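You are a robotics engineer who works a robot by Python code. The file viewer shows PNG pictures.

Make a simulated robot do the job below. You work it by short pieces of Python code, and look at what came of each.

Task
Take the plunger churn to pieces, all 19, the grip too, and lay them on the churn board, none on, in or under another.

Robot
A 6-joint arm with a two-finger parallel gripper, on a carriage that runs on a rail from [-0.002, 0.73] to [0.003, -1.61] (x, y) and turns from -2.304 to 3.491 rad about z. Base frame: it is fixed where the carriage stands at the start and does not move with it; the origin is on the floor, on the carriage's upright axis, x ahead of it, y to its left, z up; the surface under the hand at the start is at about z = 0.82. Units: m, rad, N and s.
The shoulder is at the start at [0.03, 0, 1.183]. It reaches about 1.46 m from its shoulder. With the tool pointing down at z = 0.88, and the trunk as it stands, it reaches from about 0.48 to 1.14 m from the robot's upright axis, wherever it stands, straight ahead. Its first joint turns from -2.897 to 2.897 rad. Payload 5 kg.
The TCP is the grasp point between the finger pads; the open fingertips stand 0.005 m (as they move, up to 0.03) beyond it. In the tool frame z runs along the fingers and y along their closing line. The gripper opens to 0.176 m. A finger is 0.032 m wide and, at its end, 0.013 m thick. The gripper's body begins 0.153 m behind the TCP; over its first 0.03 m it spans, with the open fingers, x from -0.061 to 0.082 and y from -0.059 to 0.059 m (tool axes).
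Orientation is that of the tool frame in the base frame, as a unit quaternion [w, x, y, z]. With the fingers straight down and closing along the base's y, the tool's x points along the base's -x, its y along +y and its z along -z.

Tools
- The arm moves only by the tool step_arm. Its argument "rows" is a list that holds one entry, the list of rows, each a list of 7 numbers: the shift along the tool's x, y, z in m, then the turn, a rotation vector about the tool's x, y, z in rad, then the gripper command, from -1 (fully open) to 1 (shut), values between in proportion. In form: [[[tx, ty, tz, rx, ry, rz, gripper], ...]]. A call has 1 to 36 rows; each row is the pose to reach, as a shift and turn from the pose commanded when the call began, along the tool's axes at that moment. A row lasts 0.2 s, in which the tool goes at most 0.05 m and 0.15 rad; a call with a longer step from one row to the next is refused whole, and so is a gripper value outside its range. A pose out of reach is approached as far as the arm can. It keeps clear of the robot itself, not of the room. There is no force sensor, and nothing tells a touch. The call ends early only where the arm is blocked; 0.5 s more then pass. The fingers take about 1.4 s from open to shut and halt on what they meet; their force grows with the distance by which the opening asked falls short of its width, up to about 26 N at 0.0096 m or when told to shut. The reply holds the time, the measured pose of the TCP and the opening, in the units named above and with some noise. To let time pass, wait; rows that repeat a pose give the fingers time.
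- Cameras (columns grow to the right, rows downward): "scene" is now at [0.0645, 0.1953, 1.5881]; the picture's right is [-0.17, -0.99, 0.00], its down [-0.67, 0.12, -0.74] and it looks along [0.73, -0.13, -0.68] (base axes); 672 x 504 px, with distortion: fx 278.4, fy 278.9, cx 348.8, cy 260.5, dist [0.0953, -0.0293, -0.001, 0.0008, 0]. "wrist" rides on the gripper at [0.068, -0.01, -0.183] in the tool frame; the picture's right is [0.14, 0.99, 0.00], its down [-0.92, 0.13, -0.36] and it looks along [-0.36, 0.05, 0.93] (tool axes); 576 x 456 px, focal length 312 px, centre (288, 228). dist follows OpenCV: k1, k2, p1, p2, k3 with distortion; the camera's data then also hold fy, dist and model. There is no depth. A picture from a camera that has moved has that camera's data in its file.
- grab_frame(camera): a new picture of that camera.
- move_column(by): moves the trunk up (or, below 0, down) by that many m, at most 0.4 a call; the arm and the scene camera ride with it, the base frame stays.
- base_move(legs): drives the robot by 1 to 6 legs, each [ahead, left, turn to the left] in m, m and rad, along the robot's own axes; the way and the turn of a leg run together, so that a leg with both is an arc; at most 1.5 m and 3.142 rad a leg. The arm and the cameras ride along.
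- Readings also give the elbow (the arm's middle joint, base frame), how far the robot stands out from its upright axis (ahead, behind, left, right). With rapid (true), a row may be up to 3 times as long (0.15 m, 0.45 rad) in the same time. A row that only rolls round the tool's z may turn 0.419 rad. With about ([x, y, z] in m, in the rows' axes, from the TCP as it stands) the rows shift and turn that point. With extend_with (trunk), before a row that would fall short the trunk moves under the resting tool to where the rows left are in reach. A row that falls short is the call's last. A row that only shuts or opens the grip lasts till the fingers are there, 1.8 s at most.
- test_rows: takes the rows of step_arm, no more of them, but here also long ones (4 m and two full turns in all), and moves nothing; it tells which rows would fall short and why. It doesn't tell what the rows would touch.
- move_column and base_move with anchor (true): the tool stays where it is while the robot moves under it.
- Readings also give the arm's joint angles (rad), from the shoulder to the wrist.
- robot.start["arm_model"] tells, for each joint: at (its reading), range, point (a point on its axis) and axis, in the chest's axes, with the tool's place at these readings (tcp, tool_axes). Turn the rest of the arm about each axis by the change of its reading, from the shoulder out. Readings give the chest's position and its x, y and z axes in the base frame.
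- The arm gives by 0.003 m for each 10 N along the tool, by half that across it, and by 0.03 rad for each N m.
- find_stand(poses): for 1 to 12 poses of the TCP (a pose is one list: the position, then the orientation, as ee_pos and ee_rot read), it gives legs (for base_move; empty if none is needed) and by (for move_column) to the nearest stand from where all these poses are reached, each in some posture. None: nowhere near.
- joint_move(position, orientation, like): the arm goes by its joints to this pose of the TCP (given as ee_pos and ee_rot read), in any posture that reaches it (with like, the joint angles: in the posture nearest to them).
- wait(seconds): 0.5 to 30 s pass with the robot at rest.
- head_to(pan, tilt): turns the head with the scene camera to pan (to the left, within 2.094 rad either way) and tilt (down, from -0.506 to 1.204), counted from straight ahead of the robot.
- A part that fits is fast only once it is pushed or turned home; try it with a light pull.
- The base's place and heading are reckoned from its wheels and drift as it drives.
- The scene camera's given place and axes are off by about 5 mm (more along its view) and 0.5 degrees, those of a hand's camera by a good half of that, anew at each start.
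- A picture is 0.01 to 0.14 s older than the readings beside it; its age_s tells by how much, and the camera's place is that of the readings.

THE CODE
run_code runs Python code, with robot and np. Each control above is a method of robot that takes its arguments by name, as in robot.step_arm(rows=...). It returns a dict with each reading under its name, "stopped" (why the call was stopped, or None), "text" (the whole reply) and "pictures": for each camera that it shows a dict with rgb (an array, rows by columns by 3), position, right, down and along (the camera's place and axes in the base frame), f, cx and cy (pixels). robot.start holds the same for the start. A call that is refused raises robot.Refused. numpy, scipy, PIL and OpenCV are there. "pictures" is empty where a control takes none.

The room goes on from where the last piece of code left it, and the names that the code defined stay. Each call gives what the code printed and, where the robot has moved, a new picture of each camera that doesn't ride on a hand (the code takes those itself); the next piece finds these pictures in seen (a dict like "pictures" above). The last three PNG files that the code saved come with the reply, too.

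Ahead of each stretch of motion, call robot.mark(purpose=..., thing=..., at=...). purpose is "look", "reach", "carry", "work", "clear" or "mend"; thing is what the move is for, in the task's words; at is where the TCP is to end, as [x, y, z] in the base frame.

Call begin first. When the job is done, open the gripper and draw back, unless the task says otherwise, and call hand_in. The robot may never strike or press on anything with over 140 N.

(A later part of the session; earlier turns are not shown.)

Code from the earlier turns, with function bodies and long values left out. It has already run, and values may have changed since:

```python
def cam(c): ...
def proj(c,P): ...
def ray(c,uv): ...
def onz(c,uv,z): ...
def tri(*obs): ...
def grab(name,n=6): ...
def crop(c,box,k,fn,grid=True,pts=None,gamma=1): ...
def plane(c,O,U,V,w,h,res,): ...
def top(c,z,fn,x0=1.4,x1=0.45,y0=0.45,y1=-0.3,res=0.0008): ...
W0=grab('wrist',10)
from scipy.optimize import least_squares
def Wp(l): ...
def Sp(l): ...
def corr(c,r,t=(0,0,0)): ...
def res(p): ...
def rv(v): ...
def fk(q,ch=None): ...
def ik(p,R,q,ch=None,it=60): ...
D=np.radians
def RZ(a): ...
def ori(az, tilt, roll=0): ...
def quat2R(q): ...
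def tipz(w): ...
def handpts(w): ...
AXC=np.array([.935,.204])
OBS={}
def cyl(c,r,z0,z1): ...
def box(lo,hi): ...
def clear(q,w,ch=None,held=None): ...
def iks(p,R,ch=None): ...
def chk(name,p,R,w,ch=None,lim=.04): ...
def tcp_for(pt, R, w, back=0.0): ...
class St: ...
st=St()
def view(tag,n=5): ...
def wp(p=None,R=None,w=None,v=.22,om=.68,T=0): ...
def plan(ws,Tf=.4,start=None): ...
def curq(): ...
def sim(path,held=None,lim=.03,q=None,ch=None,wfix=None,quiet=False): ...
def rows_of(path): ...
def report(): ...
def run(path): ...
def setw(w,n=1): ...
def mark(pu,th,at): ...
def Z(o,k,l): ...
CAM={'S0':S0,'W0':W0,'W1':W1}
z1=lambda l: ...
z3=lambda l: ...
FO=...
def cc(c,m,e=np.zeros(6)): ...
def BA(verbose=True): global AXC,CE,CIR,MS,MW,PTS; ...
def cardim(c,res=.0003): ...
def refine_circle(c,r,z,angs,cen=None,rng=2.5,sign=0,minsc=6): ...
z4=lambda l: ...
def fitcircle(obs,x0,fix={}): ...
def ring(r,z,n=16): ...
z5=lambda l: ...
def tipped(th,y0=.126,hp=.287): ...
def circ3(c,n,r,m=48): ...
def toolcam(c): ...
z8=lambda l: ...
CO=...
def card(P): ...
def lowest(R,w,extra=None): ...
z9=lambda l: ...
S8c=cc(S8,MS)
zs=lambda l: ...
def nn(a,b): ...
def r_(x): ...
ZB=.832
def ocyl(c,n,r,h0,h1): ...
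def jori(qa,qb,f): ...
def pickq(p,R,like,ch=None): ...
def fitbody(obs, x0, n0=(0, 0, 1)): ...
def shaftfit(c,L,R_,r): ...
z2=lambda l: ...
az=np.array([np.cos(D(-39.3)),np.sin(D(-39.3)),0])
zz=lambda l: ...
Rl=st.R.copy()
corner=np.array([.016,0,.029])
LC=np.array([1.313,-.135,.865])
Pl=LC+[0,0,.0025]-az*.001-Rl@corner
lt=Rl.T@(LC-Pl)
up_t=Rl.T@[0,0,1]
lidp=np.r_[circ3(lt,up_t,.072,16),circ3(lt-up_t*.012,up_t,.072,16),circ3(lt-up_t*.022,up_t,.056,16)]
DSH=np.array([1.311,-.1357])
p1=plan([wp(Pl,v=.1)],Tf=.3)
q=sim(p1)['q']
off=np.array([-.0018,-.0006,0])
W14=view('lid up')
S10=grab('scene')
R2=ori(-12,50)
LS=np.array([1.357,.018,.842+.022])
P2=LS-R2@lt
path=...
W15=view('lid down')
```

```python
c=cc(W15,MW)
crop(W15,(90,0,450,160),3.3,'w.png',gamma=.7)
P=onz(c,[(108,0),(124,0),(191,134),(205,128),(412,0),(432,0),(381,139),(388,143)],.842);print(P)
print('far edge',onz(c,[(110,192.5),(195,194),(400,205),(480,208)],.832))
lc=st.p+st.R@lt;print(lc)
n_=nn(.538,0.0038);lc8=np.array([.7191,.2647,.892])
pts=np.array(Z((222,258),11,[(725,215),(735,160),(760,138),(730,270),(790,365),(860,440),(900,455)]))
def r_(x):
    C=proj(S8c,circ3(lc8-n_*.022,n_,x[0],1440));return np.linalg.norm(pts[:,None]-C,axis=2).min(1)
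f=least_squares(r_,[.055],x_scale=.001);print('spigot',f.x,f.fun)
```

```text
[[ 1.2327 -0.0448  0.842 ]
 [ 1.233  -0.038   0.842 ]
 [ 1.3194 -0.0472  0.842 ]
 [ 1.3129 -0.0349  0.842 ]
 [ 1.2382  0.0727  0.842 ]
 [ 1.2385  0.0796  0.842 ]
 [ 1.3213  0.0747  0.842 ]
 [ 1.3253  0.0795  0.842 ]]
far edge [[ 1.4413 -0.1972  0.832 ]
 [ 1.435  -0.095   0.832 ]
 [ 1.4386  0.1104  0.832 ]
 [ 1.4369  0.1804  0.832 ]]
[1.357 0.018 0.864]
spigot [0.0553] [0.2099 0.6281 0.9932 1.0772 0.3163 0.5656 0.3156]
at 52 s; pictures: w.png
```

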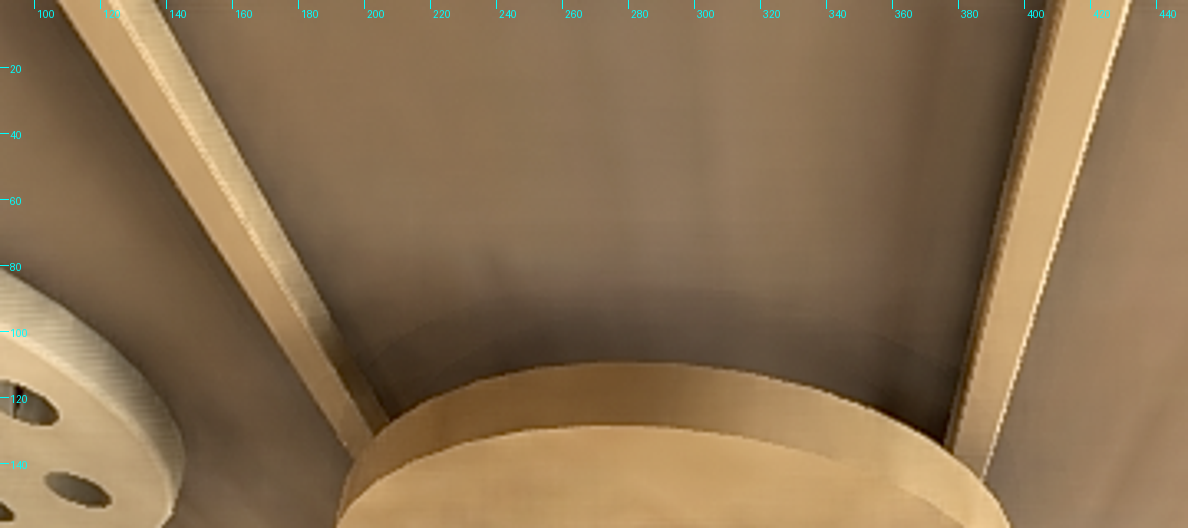

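```python
T=st.p+[0,-.0012,-.007];mark('carry','the lid',T);run(plan([wp(T,v=.025)],Tf=.2))
mark('clear','the lid',T);setw(.075)
W16=view('lid free');crop(W16,(90,0,450,260),3,'w.png',gamma=.7)
```

```text
t 52.8 pos [1.344, 0.0201, 0.8893] dp [-0.0003  0.0006 -0.0011] dr [ 0.001  0.    -0.   ] width 0.0458 q [-0.07  1.31  0.79 -0.87  0.28  1.03] chest [0.0008, -0.0008, 1.1828] stopped None
t 53.5 pos [1.3441, 0.0201, 0.8896] dp [-0.0002  0.0006 -0.0008] dr [ 0.001  0.    -0.   ] width 0.0745 q [-0.07  1.32  0.79 -0.87  0.28  1.03] chest [0.0006, -0.0008, 1.1828] stopped None
at 54 s; pictures: scene, w.png
```

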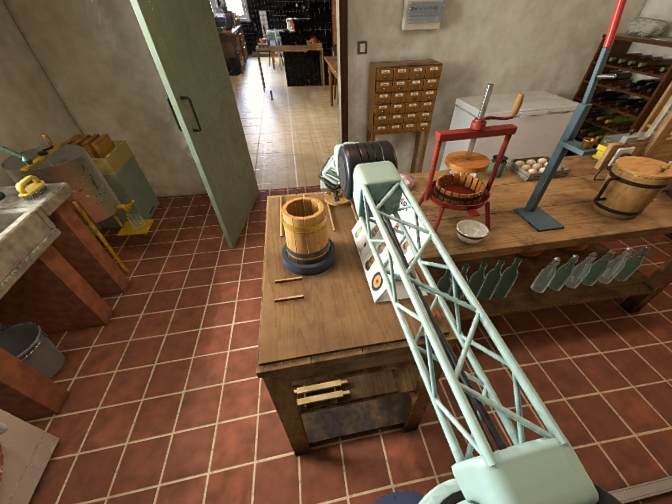

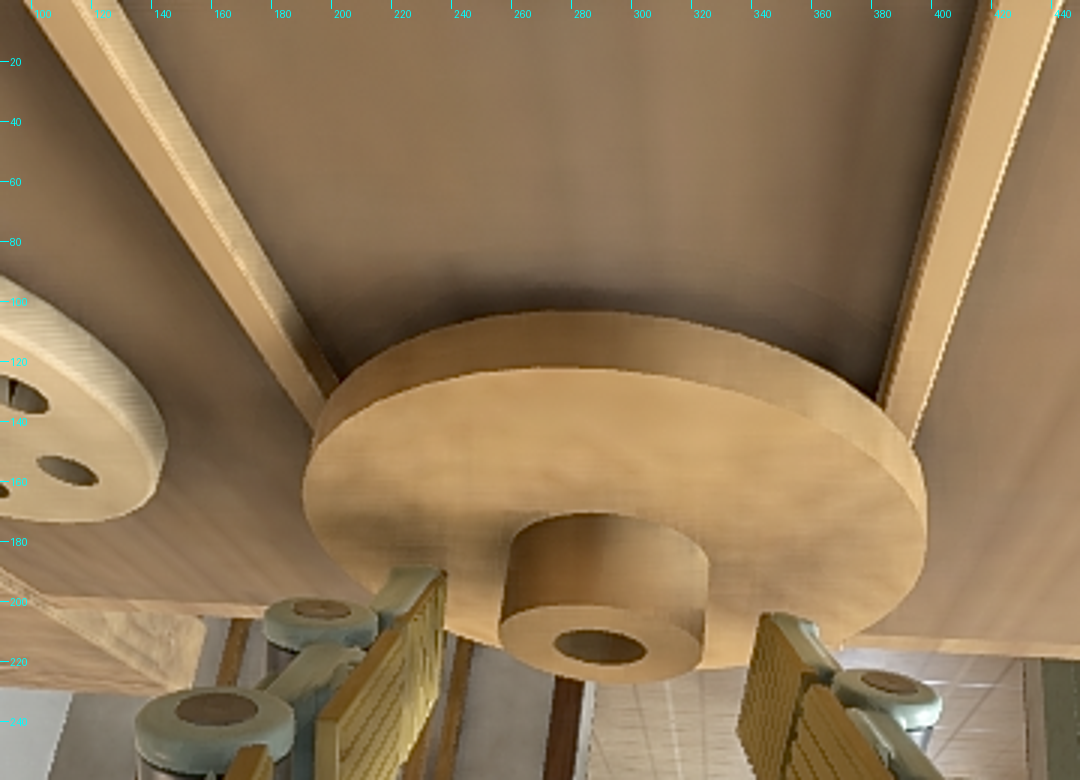

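```python
OBS['lid']=cyl(np.array([1.357,.018]),.072,.8,.855);OBS['lidcol']=cyl(np.array([1.357,.018]),.024,.8,.876)
def cone(c,r0,z0,r1,z1):
    def f(P):
        r=r0+(r1-r0)*np.clip((P[:,2]-z0)/(z1-z0),0,1);dr=np.linalg.norm(P[:,:2]-c,axis=1)-r;dz=P[:,2]-z1
        return np.where((dr<0)&(dz<0),np.maximum(dr,dz),np.hypot(np.maximum(dr,0),np.maximum(dz,0)))
    return f
OBS['barrel']=cone(AXC,.087,.87,.074,1.065)
Ru=ori(-5,20);ct=np.array([.005,0,tipz(.154)])
Pu=np.array([*AXC,1.0225])-Ru@ct
path=plan([wp(st.p+[-.02,0,.05],v=.15),wp([1.19,.03,1.08],ori(-10,35),w=.12),wp([1.03,.12,1.15],ori(-7,24),w=.176),wp(Pu+[0,0,.085],Ru),wp(Pu,v=.09)],Tf=.5)
s=sim(path);print(Pu)
```

```text
rows 21 err 0.0000 maxdq [0.03 0.07 0.07 0.17 0.06 0.17] qend [-0.26  0.69  1.68 -0.27  0.46  0.57] min|q6| 0.27 minq4 0.79 {'barrel:fing': (0.013, 20), 'lid:fing': (0.01, 0), 'lidcol:fing': (0.012, 0)}
[0.9259 0.2    1.0377]
at 54 s; pictures: none, as the robot has not moved
```

```python
mark('reach','the brass hoop',Pu);run(path)
W17=view('UH pre');c=cc(W17,MW)
def cpts(n,m=60): return circ3([*AXC,CIR[n][1]],[0,0,1],CIR[n][0],m)
crop(W17,(100,0,500,400),3,'w.png',pts=proj(c,np.r_[cpts('rimo'),cpts('hut'),cpts('hub')]),gamma=.8)
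S12=grab('scene');crop(S12,(255,160,355,280),8,'s.png')
```

```text
t 58.2 pos [0.9261, 0.1991, 1.0374] dp [ 0.0002 -0.0009 -0.0003] dr [-0.003 -0.001 -0.001] width 0.1753 q [-0.26  0.69  1.68 -0.27  0.46  0.58] chest [0.0005, -0.0008, 1.1828] stopped None
at 58 s; pictures: scene, w.png, s.png
```

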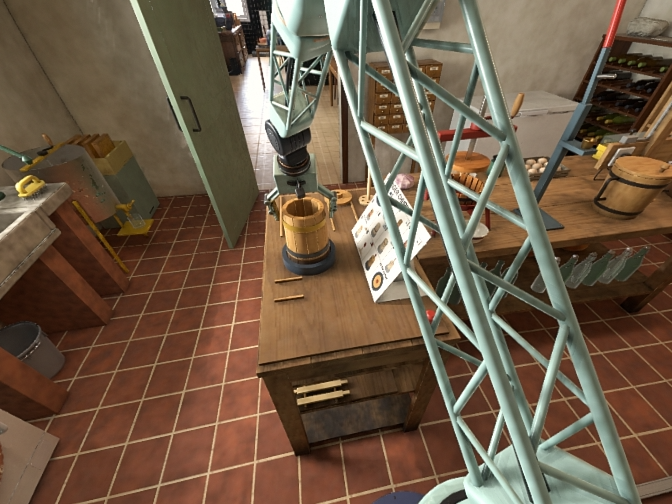

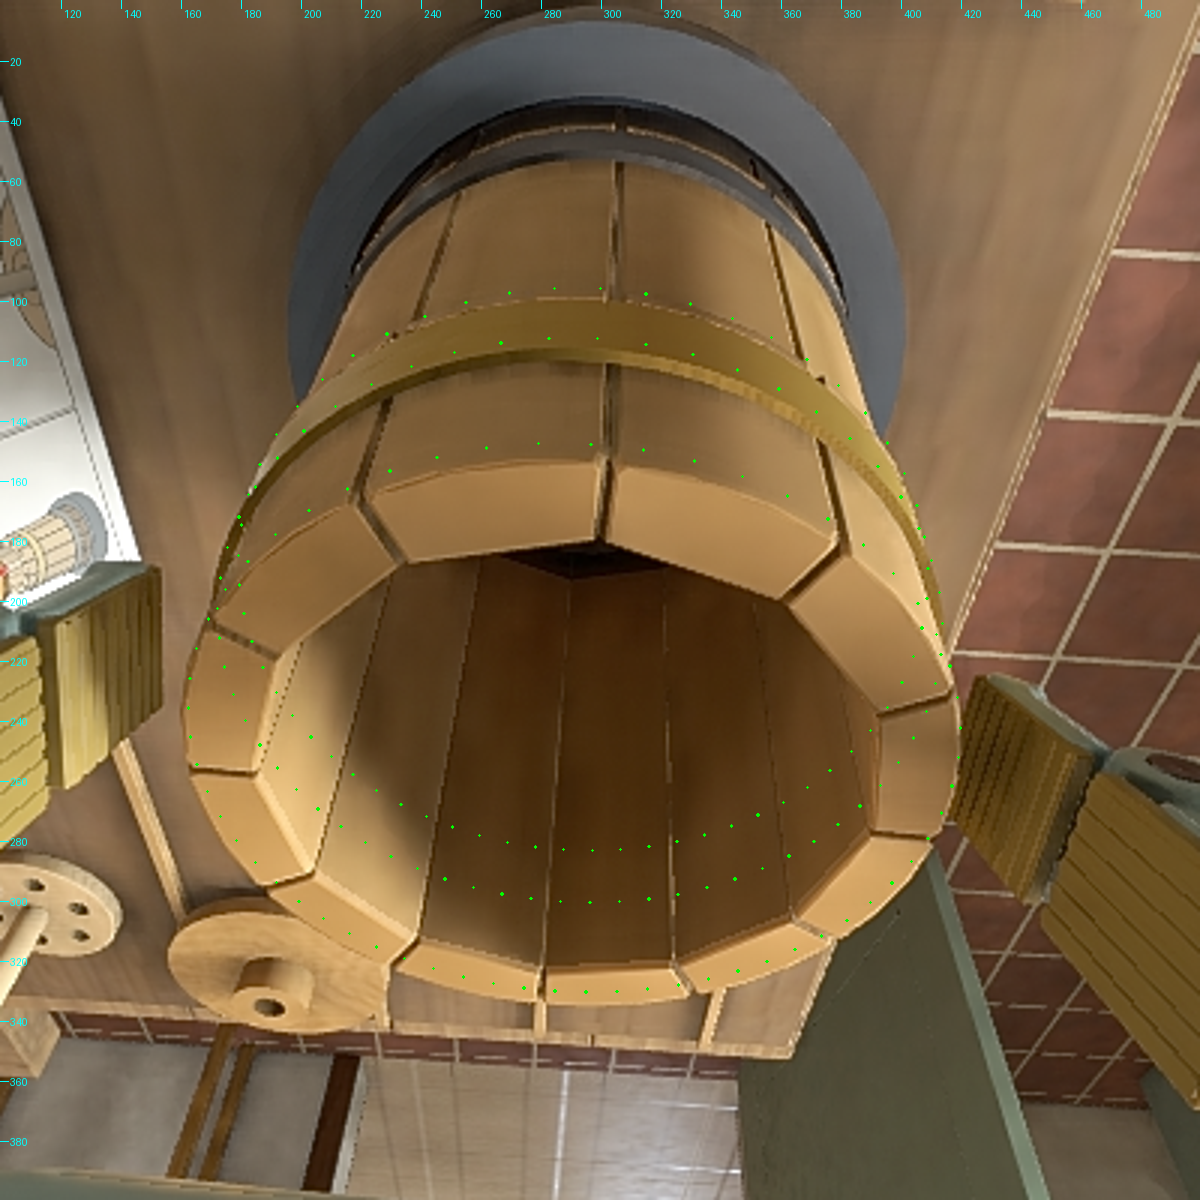

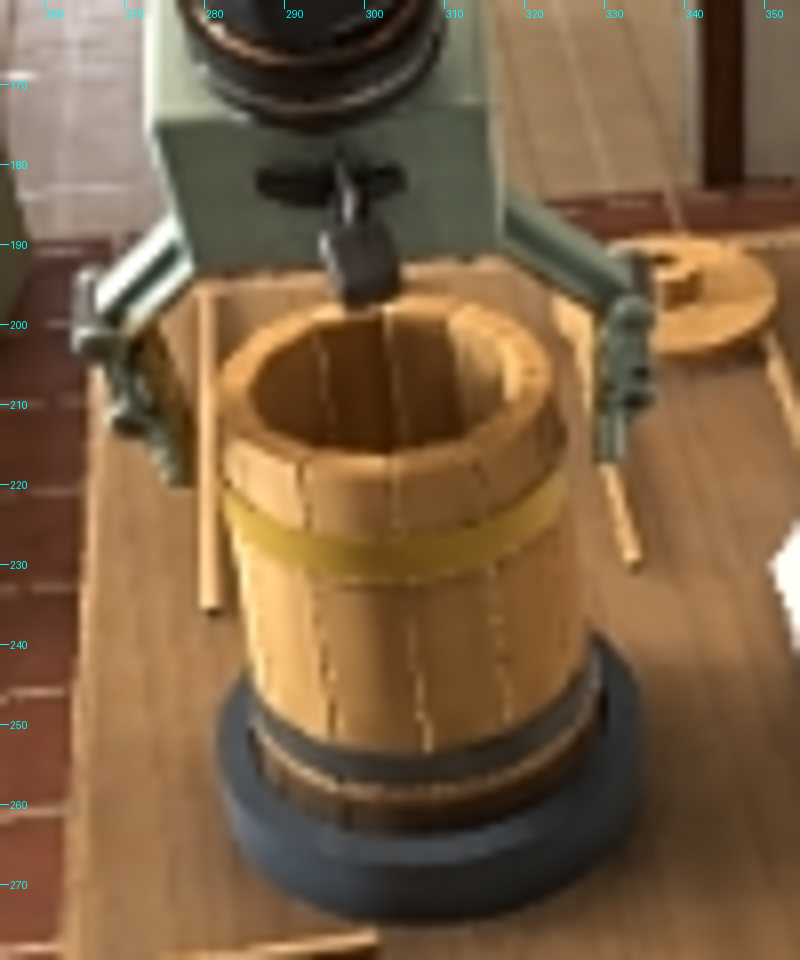

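```python
CAM['W17']=W17
zz=lambda l:Z((100,0),3,l)
ro=[(606,460),(720,477),(841,540),(910,615),(951,695),(958,770),(932,838),(836,938),(693,993),(541,1002),(395,966),(270,889),(190,770),(182,700),(211,622),(280,548),(358,500),(480,465)]
ri=[(601,541),(788,601),(877,714),(871,834),(795,918),(675,967),(543,965),(418,937),(315,872),(257,773),(279,654),(404,562)]
CO+=[('rimo','W17',zz(ro)),('rimi','W17',zz(ri)),('hut','W17',zz([(240,520),(300,440),(400,380),(500,353),(600,348),(700,365),(800,410),(880,480),(930,570)])),
('hub','W17',zz([(290,415),(350,362),(450,315),(560,297),(680,308),(780,349),(860,410)])),
('hlt','W17',zz([(380,250),(460,191),(540,165),(620,160),(700,180),(770,220),(820,280)])),
('footo','W17',zz([(288,330),(320,200),(400,100),(500,40),(600,20),(700,38),(800,100),(870,195),(906,320)])),
('footi','W17',zz([(400,192),(480,124),(600,96),(700,115),(780,168),(830,245)]))]
FO+=[('W17',-1,1,zz([(160,568)])[0]),('W17',-1,-1,zz([(161,704)])[0]),('W17',1,1,zz([(984,678)])[0]),('W17',1,-1,zz([(940,800)])[0])][:3]
BA()
c=CE['W17'];P=onz(c,zz(ri),CIR['rimi'][1])[:,:2]-AXC;print(np.degrees(np.arctan2(P[:,1],P[:,0])).round(1),np.linalg.norm(P,axis=1))
```

```text
rms 0.9 MS [ 0.001  -0.0055 -0.0072  0.0023 -0.0041 -0.0017] MW [-0.0047 -0.0019 -0.0001 -0.0009 -0.0038 -0.0072] axis [0.9265 0.2003] tips {'W0': np.float64(0.0044), 'W1': np.float64(0.0268), 'W17': np.float64(0.0027)} halfw 0.01578350903378706
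colb [0.0242 1.0793]
colt [0.0238 1.0994]
footb [0.1044 0.834 ]
footi [0.0872 0.8763]
footo [0.1046 0.8754]
gripb [0.019  1.1461]
grips [0.019  1.1757]
gript [0.012  1.1835]
hlb [0.084  0.9032]
hlt [0.0811 0.9217]
hub [0.0787 1.0185]
hut [0.0763 1.0358]
lid [0.072  1.0783]
rimi [0.0595 1.066 ]
rimo [0.072  1.0661]
FL [1.481  0.389  0.8185]
NL [0.5029 0.3774 0.8339]
b1L [0.7195 0.337  0.8427]
b1R [0.7205 0.2367 0.8434]
b2L [0.8095 0.3365 0.8448]
b2R [0.8102 0.2368 0.8441]
cardN [ 0.6501 -0.0007  0.8359]
cardcorner [1.0684 0.0009 0.8393]
l3far [1.4515 0.0758 0.8241]
long1 [1.0804 0.3107 0.8457]
long3 [1.0821 0.0779 0.8437]
[ 177.5  146.7  117.4   86.3   57.4   26.9   -2.9  -32.8  -62.2  -91.9 -122.4 -152.1] [0.0586 0.0596 0.0593 0.0597 0.0601 0.0606 0.0569 0.0582 0.0591 0.0596 0.0599 0.0594]
at 58 s; pictures: none, as the robot has not moved
```

```python
Pu=Pu+[.0008,.0006,.002]
mark('reach','the brass hoop',Pu);run([(Pu,Ru,.168),(Pu,Ru,0.)])
W18=view('UH grip')
if .149<st.r['width']<.158:
    T=Pu+[0,0,.075];mark('carry','the brass hoop',T);run(plan([wp(Pu+[0,0,.01],v=.03),wp(T,v=.1)],Tf=.3))
W19=view('UH lift');S13=grab('scene')
crop(W18,(100,0,500,400),2,'w0.png',gamma=.8);crop(W19,(100,0,500,400),3,'w.png',gamma=.8);crop(S13,(255,160,355,280),8,'s.png')
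```

```text
t 59.3 pos [0.9264, 0.2006, 1.0394] dp [-0.0003 -0.     -0.0003] dr [-0.005  0.001  0.001] width 0.1548 q [-0.26  0.69  1.67 -0.27  0.47  0.58] chest [0.0006, -0.0008, 1.1828] stopped None
t 61.2 pos [0.9259, 0.2011, 1.1123] dp [-0.0008  0.0005 -0.0024] dr [-0.005  0.001  0.001] width 0.1548 q [-0.26  0.62  1.62 -0.22  0.58  0.52] chest [0.0008, -0.0008, 1.1828] stopped None
at 61 s; pictures: scene, w0.png, w.png, s.png
```

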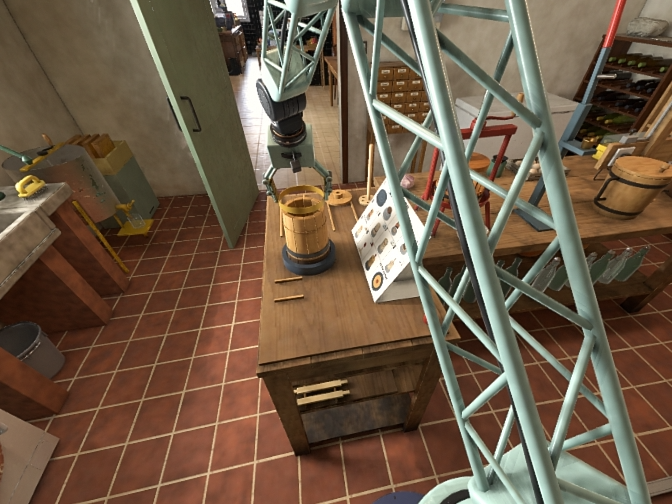

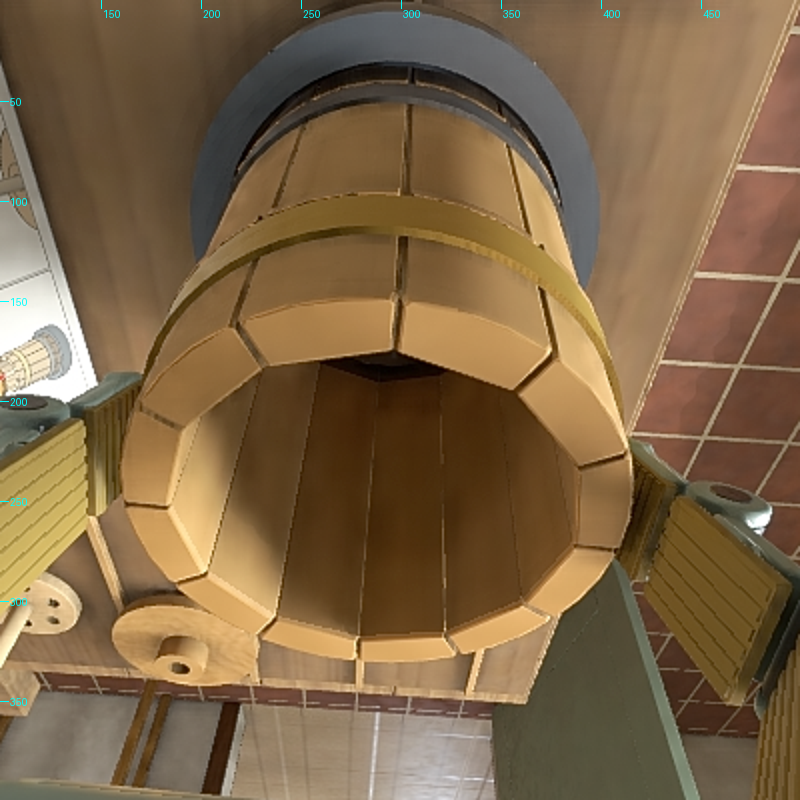

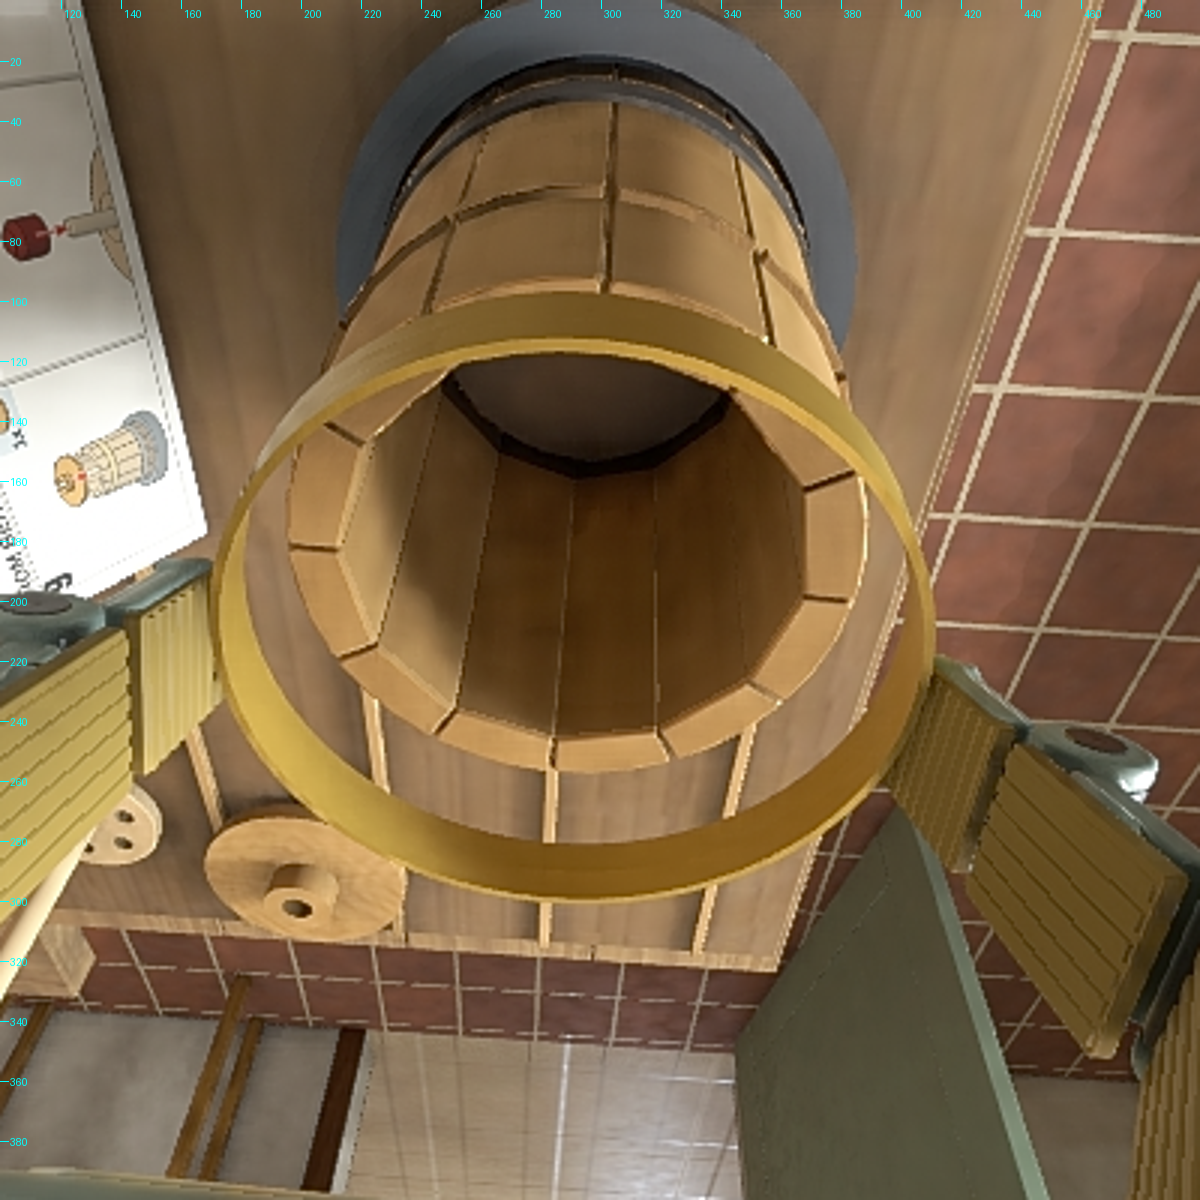

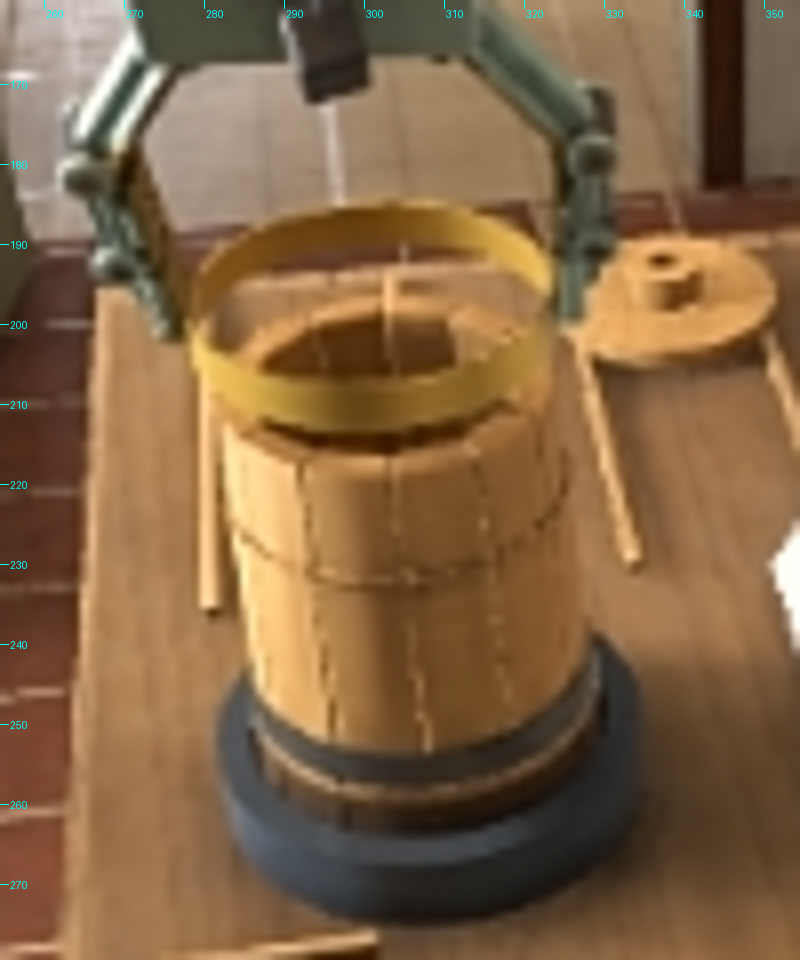

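```python
c=cc(W19,MW);zz=lambda l:Z((100,0),3,l)
ob=[(c,.018,.0768,zz([(213,600),(240,500),(320,408),(440,352),(570,338),(700,358),(820,424),(905,530),(935,640),(900,750),(820,835),(700,887),(580,903),(460,888),(340,828),(250,730)])),
(c,0,.0783,zz([(300,400),(380,335),(470,302),(570,292),(680,307),(780,352),(850,410)]))]
hc,hn,e=fitbody(ob,[.926,.2,1.092]);print(hc,hn,np.degrees(np.arccos(hn[2])),e)
Rm=quat2R(st.r['ee_rot']);pm=np.array(st.r['ee_pos'])
hc_t=Rm.T@(hc-pm);hn_t=Rm.T@hn;print(hc_t,hn_t)
def level(R,n_t):
    n=R@n_t;a=np.cross(n,[0,0,1]);return rv(a/np.linalg.norm(a)*np.arcsin(np.linalg.norm(a)))@R
R2=level(ori(0,20),hn_t);P2=np.array([1.18,.018,.843])-R2@hc_t
hoop=circ3(hc_t,hn_t,.079,24)
path=plan([wp([1.05,.10,1.125],R2),wp(P2+[-.01,.008,.2]),wp(P2+[0,0,.12]),wp(P2+[0,0,.02]),wp(P2,v=.05)],Tf=.5)
s=sim(path,held=hoop,wfix=.155,lim=.04);print(P2,R2[:,2])
```

```text
[0.9277 0.2002 1.0907] [-0.0079 -0.0123  0.9999] 0.8376050738071704 0.3592291651153427
[ 0.0056 -0.0007  0.021 ] [-0.3348 -0.0181 -0.9421]
rows 16 err 0.0000 maxdq [0.04 0.07 0.1  0.04 0.05 0.09] qend [-0.02  1.17  0.97 -0.04  0.66  0.05] min|q6| 0.58 minq4 0.94 {'card:held': (0.032, 15), 'table:fing': (0.012, 15), 'table:held': (0.011, 15), 'barrel:fing': (0.032, 0), 'barrel:held': (0.027, 0), 'lid:held': (0.026, 13)}
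[1.1783 0.0191 0.8646] [ 0.3349 -0.017  -0.9421]
at 61 s; pictures: none, as the robot has not moved
```

```python
P2=P2+[.006,0,0]
path=plan([wp([1.05,.10,1.125],R2),wp(P2+[-.01,.008,.2]),wp(P2+[0,0,.12]),wp(P2+[0,0,.02]),wp(P2,v=.05)],Tf=.5)
mark('carry','the brass hoop',P2)
if run(path):
    mark('clear','the brass hoop',P2);setw(.176)
W20=view('UH placed');S14=grab('scene')
crop(W20,(0,0,576,456),2,'w.png',gamma=.8)
```

```text
t 64.8 pos [1.1846, 0.0184, 0.8635] dp [ 0.0003 -0.0007 -0.0011] dr [ 0.     0.002 -0.001] width 0.1548 q [-0.02  1.18  0.94 -0.04  0.68  0.04] chest [0.0006, -0.0008, 1.1828] stopped None
t 65.3 pos [1.1848, 0.0184, 0.8633] dp [ 0.0005 -0.0007 -0.0013] dr [ 0.     0.002 -0.001] width 0.1756 q [-0.02  1.18  0.94 -0.04  0.68  0.04] chest [0.0006, -0.0008, 1.1828] stopped None
at 65 s; pictures: scene, w.png
```

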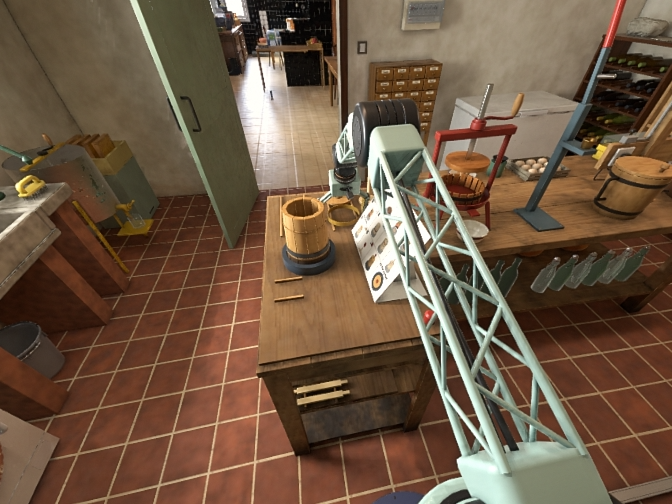

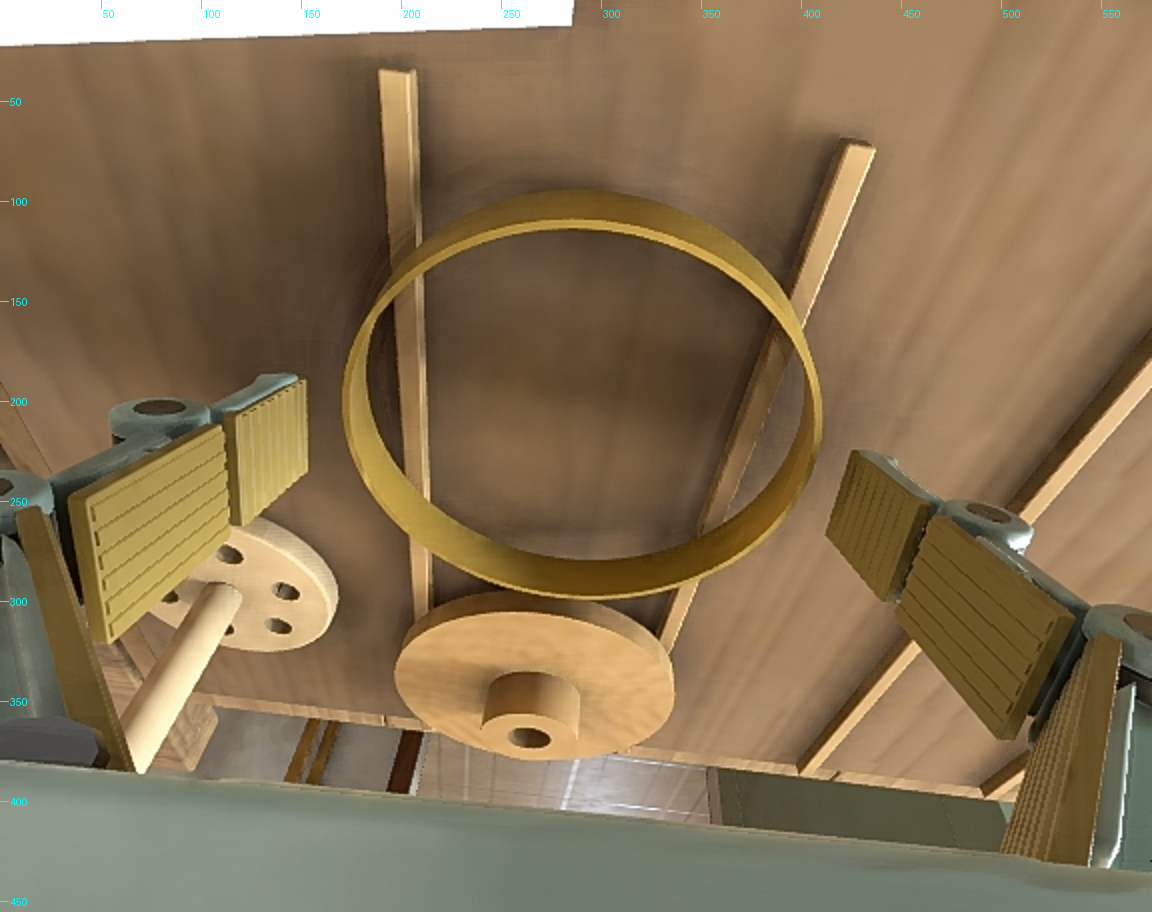

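```python
tc=toolcam(W0)
def onplane(c,uv,ax,val):
    p,v=ray(c,uv);return p+v*((val-p[ax])/v[:,ax])[:,None]
print('pad corners',onplane(tc,[(152.6,188.5),(153,234.7),(117.5,207.5),(49,248),(55,320)],1,-.088))
print('prox',onplane(tc,[(21,253),(65,384)],0,.016))
tc2=toolcam(W19);print('tip155',onplane(tc2,Z((100,0),3,[(940,657)]),1,.0774),onplane(tc2,Z((100,0),3,[(211,562)]),1,-.0774))
OBS['UH']=cyl(np.array([1.186,.018]),.079,.8,.861)
for a in(-35,-45,-55):
    R=ori(a,57);chk('grasp %d'%a,np.array([*AXC,.907])-R@[.016,0,.008],R,.176)
    R=ori(a,57);chk('place %d'%a,np.array([1.2,.26,.846])-R@[.016,0,.008],R,.176)
```

```text
pad corners [[ 0.0153 -0.088   0.0046]
 [-0.0159 -0.088   0.0039]
 [ 0.0163 -0.088  -0.0386]
 [ 0.0162 -0.088  -0.0864]
 [-0.013  -0.088  -0.0887]]
prox [[ 0.016  -0.0936 -0.0916]
 [ 0.016  -0.0481 -0.1396]]
tip155 [[0.0193 0.0774 0.0008]] [[ 0.0178 -0.0774  0.0048]]
grasp -35 [[-0.49, 0.94, 1.84, 1.36, -0.87, -0.43], [-0.49, 0.94, 1.84, -1.78, 0.87, 2.72]] {'barrel:fing': 0.003, 'barrel:body': 0.019, 'foot:fing': 0.034}
place -35 [[-0.42, 1.31, 0.95, 1.77, -0.82, -1.13], [-0.42, 1.31, 0.95, -1.37, 0.82, 2.01]] {'table:fing': 0.016}
grasp -45 [[-0.52, 0.97, 1.73, 1.61, -0.94, -0.54], [-0.52, 0.97, 1.73, -1.53, 0.94, 2.6]] {'barrel:fing': 0.003, 'barrel:body': 0.019, 'foot:fing': 0.034}
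place -45 [[-0.44, 1.4, 0.7, 1.96, -1.02, -1.25], [-0.44, 1.4, 0.71, -1.18, 1.02, 1.89]] {'table:fing': 0.016}
grasp -55 [[-0.53, 1.01, 1.6, 1.82, -1.04, -0.63], [-0.53, 1.01, 1.6, -1.32, 1.04, 2.52]] {'barrel:fing': 0.003, 'barrel:body': 0.019, 'foot:fing': 0.034}
place -55 UNREACHABLE
at 65 s; pictures: none, as the robot has not moved
```

```python
def tipz(w):
    dy=w/2-0.0255; l=0.091
    return 0.0295-l+np.sqrt(l*l-dy*dy)
Rh=ori(-43,57);azh=np.array([np.cos(D(-43)),np.sin(D(-43)),0])
Ph=np.array([*AXC,.9065])-azh*.002-Rh@[.016,0,tipz(.166)]
path=plan([wp(st.p+[0,0,.06],v=.15),wp([1.10,.07,1.12],ori(-15,20)),wp([.95,.19,1.16],ori(-38,28)),wp(Ph-azh*.07+[0,0,.17],ori(-43,50)),wp(Ph-azh*.03+[0,0,.07],Rh,v=.15),wp(Ph+[0,0,.02],v=.12),wp(Ph,v=.06)],Tf=.5)
s=sim(path);print(Ph,robot.test_rows(rows=[rows_of(path)])['text'])
```

```text
rows 25 err 0.0000 maxdq [0.08 0.06 0.09 0.23 0.06 0.3 ] qend [-0.52  0.96  1.75 -1.58  0.93  2.63] min|q6| 0.68 minq4 0.94 {'table:fing': (0.027, 0), 'barrel:fing': (0.003, 23), 'barrel:body': (0.022, 24), 'UH:fing': (0.01, 0)}
[0.9259 0.2009 0.9248] every row is in reach
at 65 s; pictures: scene
```

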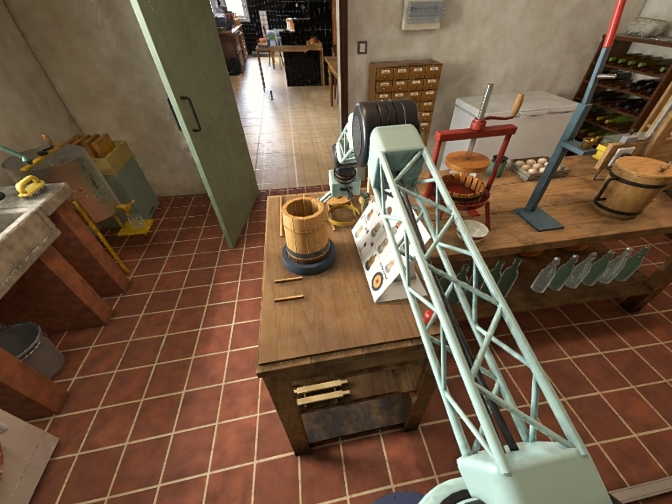

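```python
path=plan([wp(st.p+[0,0,.06],v=.15),wp([1.10,.07,1.12],ori(-15,20)),wp([.93,.20,1.17],ori(-40,32)),wp(Ph-azh*.08+[0,0,.18],ori(-43,54)),wp(Ph-azh*.04+[0,0,.09],Rh,v=.15),wp(Ph+[0,0,.03],v=.12)],Tf=.5)
s=sim(path);print([round(float(clear(q,.176)['barrel:fing']),3) for q in s['qs']])
mark('reach','the iron hoop',Ph);run(path)
W21=view('LH pre');c=cc(W21,MW)
crop(W21,(80,0,500,400),2.8,'w.png',pts=proj(c,np.r_[cpts('hlt'),cpts('hlb'),cpts('footo')]),gamma=.8)
S15=grab('scene');crop(S15,(235,160,355,290),8,'s.png')
```

```text
rows 24 err 0.0000 maxdq [0.07 0.06 0.1  0.21 0.07 0.28] qend [-0.52  0.92  1.76 -1.55  0.93  2.59] min|q6| 0.68 minq4 0.94 {'table:fing': (0.027, 0), 'barrel:fing': (0.005, 23), 'UH:fing': (0.01, 0)}
[0.14, 0.14, 0.141, 0.141, 0.136, 0.125, 0.121, 0.123, 0.119, 0.106, 0.09, 0.081, 0.083, 0.085, 0.077, 0.061, 0.049, 0.042, 0.026, 0.019, 0.014, 0.01, 0.008, 0.006, 0.005]
t 70.6 pos [0.9261, 0.2027, 0.9532] dp [ 0.0002  0.0018 -0.0016] dr [ 0.004  0.003 -0.001] width 0.1756 q [-0.52  0.92  1.76 -1.55  0.92  2.59] chest [0.0006, -0.0008, 1.1828] stopped None
at 71 s; pictures: scene, w.png, s.png
```

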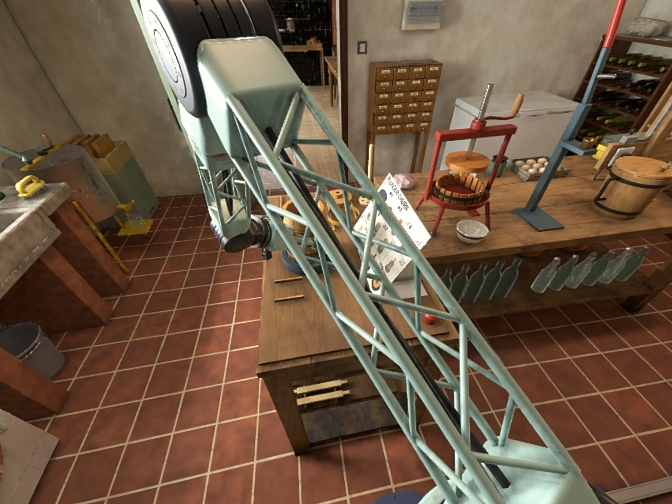

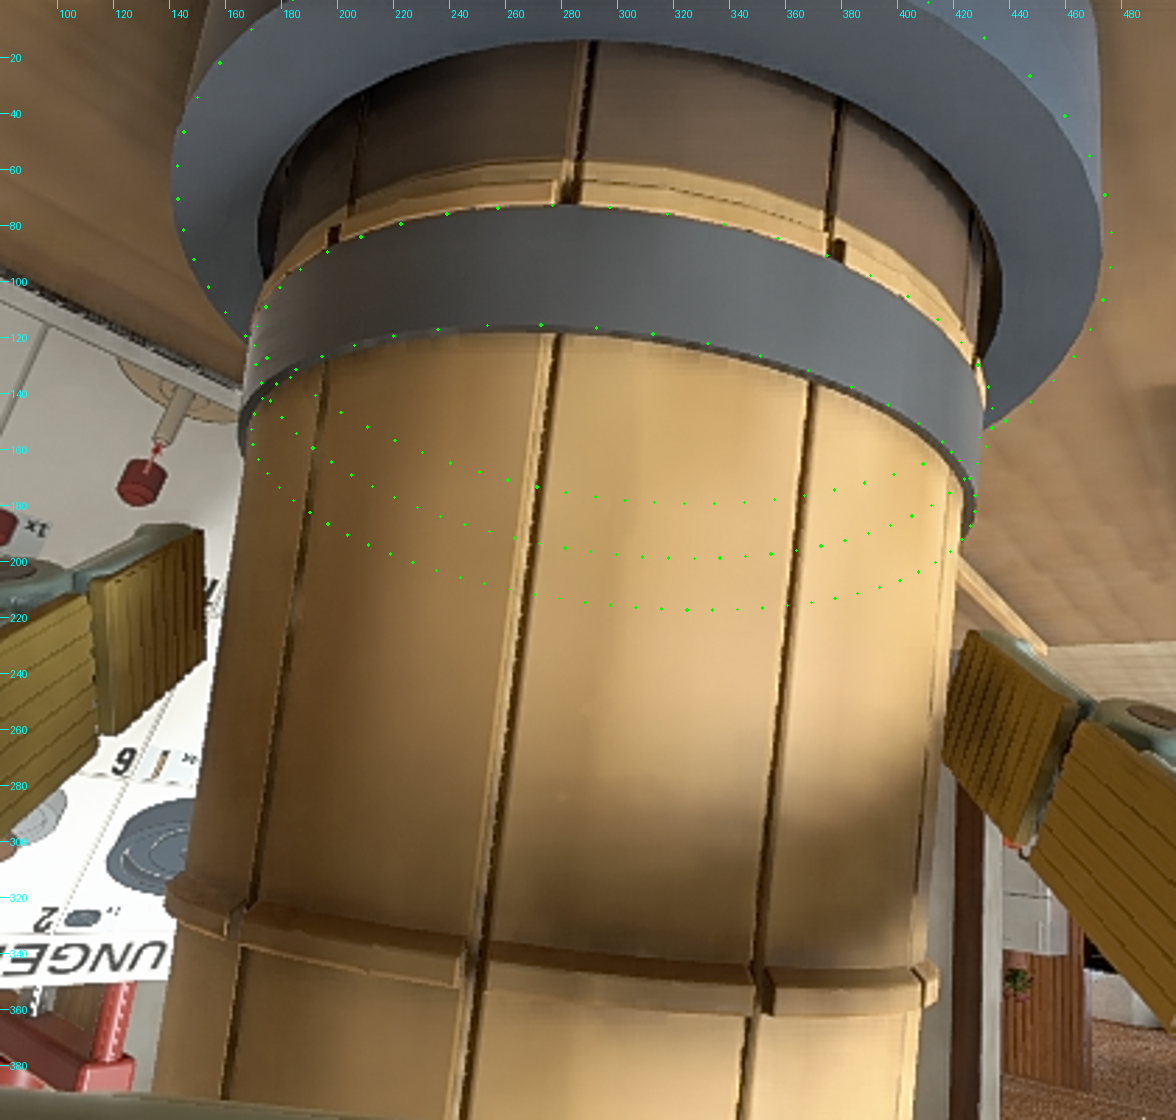

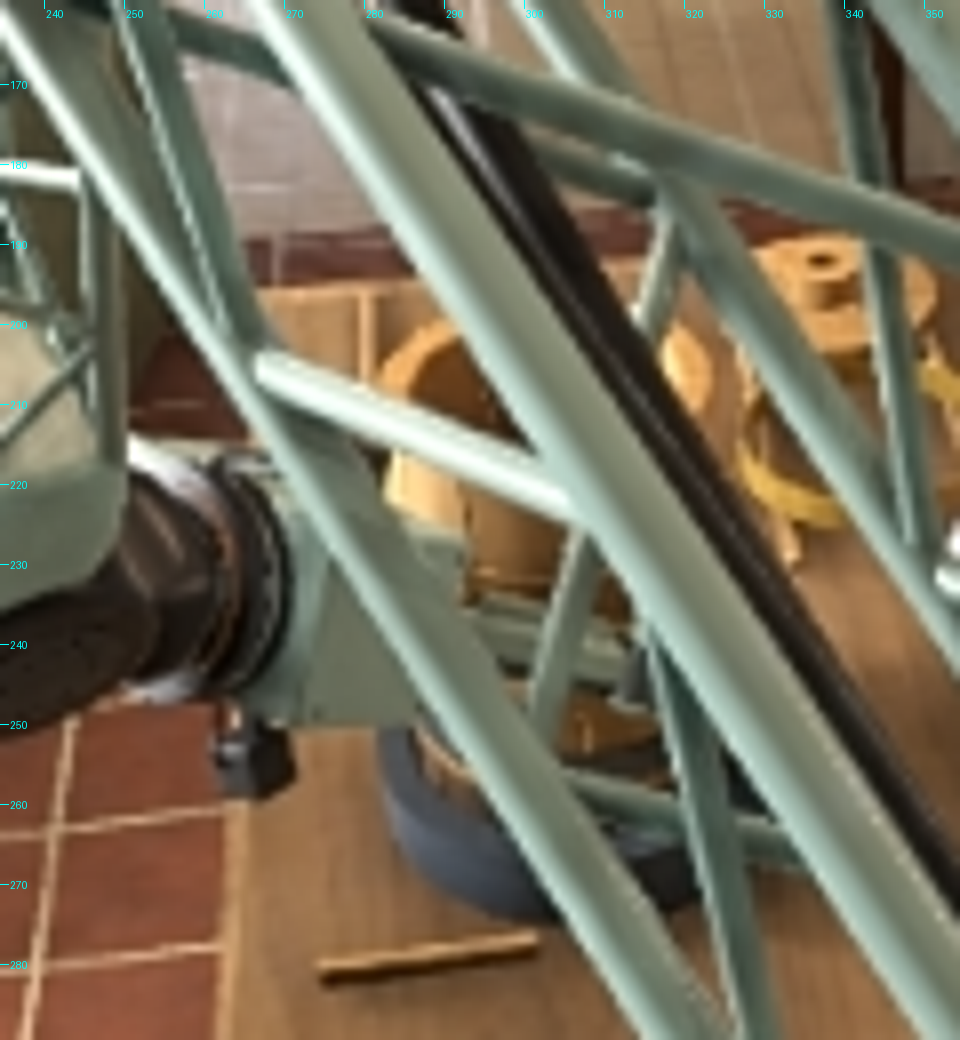

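```python
zz=lambda l:Z((80,0),2.8,l)
CAM['W21']=W21
CO+=[('hlt','W21',zz([(238,432),(255,392),(320,356),(430,331),(550,326),(700,343),(810,375),(900,415),(960,465),(977,510)])),
('hlb','W21',zz([(262,305),(330,247),(430,215),(560,204),(700,218),(830,255),(920,305),(975,365)])),
('footo','W21',zz([(245,345),(195,270),(170,180),(190,100),(260,20),(990,35),(1060,110),(1100,210),(1098,290),(1060,370),(1000,422)])),
('footi','W21',zz([(258,235),(290,150),(370,88),(480,50),(600,39),(730,58),(840,95),(940,165),(1000,265),(995,335)]))]
FO+=[('W21',-1,1,zz([(203,530)])[0]),('W21',-1,-1,zz([(206,657)])[0]),('W21',1,1,zz([(968,632)])[0])]
BA(False);print(CIR['hlt'],CIR['hlb'])
tc=toolcam(W21);Rm=quat2R(st.r['ee_rot']);pm=np.array(st.r['ee_pos'])
c=CE['W21'];f,e=fitcircle([(c,CO[-4][2],1)],[*AXC,.92,.082],{'z':CIR['hlt'][1]});print(f,e)
R_,p_,_,_=cam(c);Rt,pt,_,_=cam(tc)
def totool(P,c,tc):
    R_,p_,_,_=cam(c);Rt,pt,_,_=cam(tc);return pt+Rt.T@(R_@(np.array(P)-p_))
print('hoop top centre in tool',totool(f[:3],c,tc),'by cmd',st.R.T@(f[:3]-st.p))
print('finger y',onplane(tc,zz([(203,530),(968,632)]),2,.0045))
```

```text
rms 0.95 MS [ 0.0008 -0.0061 -0.0079  0.0015 -0.004  -0.0018] MW [-0.005  -0.0017 -0.0012 -0.0007 -0.0034 -0.0072] axis [0.9266 0.2003] tips {'W0': np.float64(0.0043), 'W1': np.float64(0.0264), 'W17': np.float64(0.0025), 'W21': np.float64(0.0026)} halfw 0.015713247291197458
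[0.0816 0.9227] [0.0841 0.9034]
[0.9276 0.1992 0.9227 0.083 ] 0.2
hoop top centre in tool [0.0249 0.0006 0.0204] by cmd [ 0.0256 -0.      0.0195]
finger y [[ 0.015  -0.0882  0.0045]
 [ 0.0144  0.0888  0.0045]]
at 71 s; pictures: none, as the robot has not moved
```

```python
Ph=Ph+azh*.0015+[0,0,.001]
mark('reach','the iron hoop',Ph);run(plan([wp(Ph,v=.06)],Tf=.3)+[(Ph,Rh,0.)])
W22=view('LH grip')
if .162<st.r['width']<.170:
    T=Ph+[0,0,.06];mark('carry','the iron hoop',T);run(plan([wp(Ph+[0,0,.01],v=.03),wp(T,v=.08)],Tf=.3))
W23=view('LH lift')
crop(W22,(80,0,500,400),2,'w0.png',gamma=.8);crop(W23,(80,0,500,400),2.8,'w.png',gamma=.8)
```

```text
t 72.7 pos [0.9261, 0.2004, 0.9249] dp [-0.0009  0.0006 -0.0009] dr [-0.  0.  0.] width 0.1669 q [-0.52  0.96  1.75 -1.57  0.93  2.62] chest [0.0006, -0.0008, 1.1828] stopped None
t 74.5 pos [0.9273, 0.1998, 0.9857] dp [ 0.0003 -0.     -0.0001] dr [-0.001  0.003 -0.001] width 0.1669 q [-0.51  0.89  1.76 -1.52  0.93  2.53] chest [0.0006, -0.0008, 1.1828] stopped None
at 75 s; pictures: scene, w0.png, w.png
```

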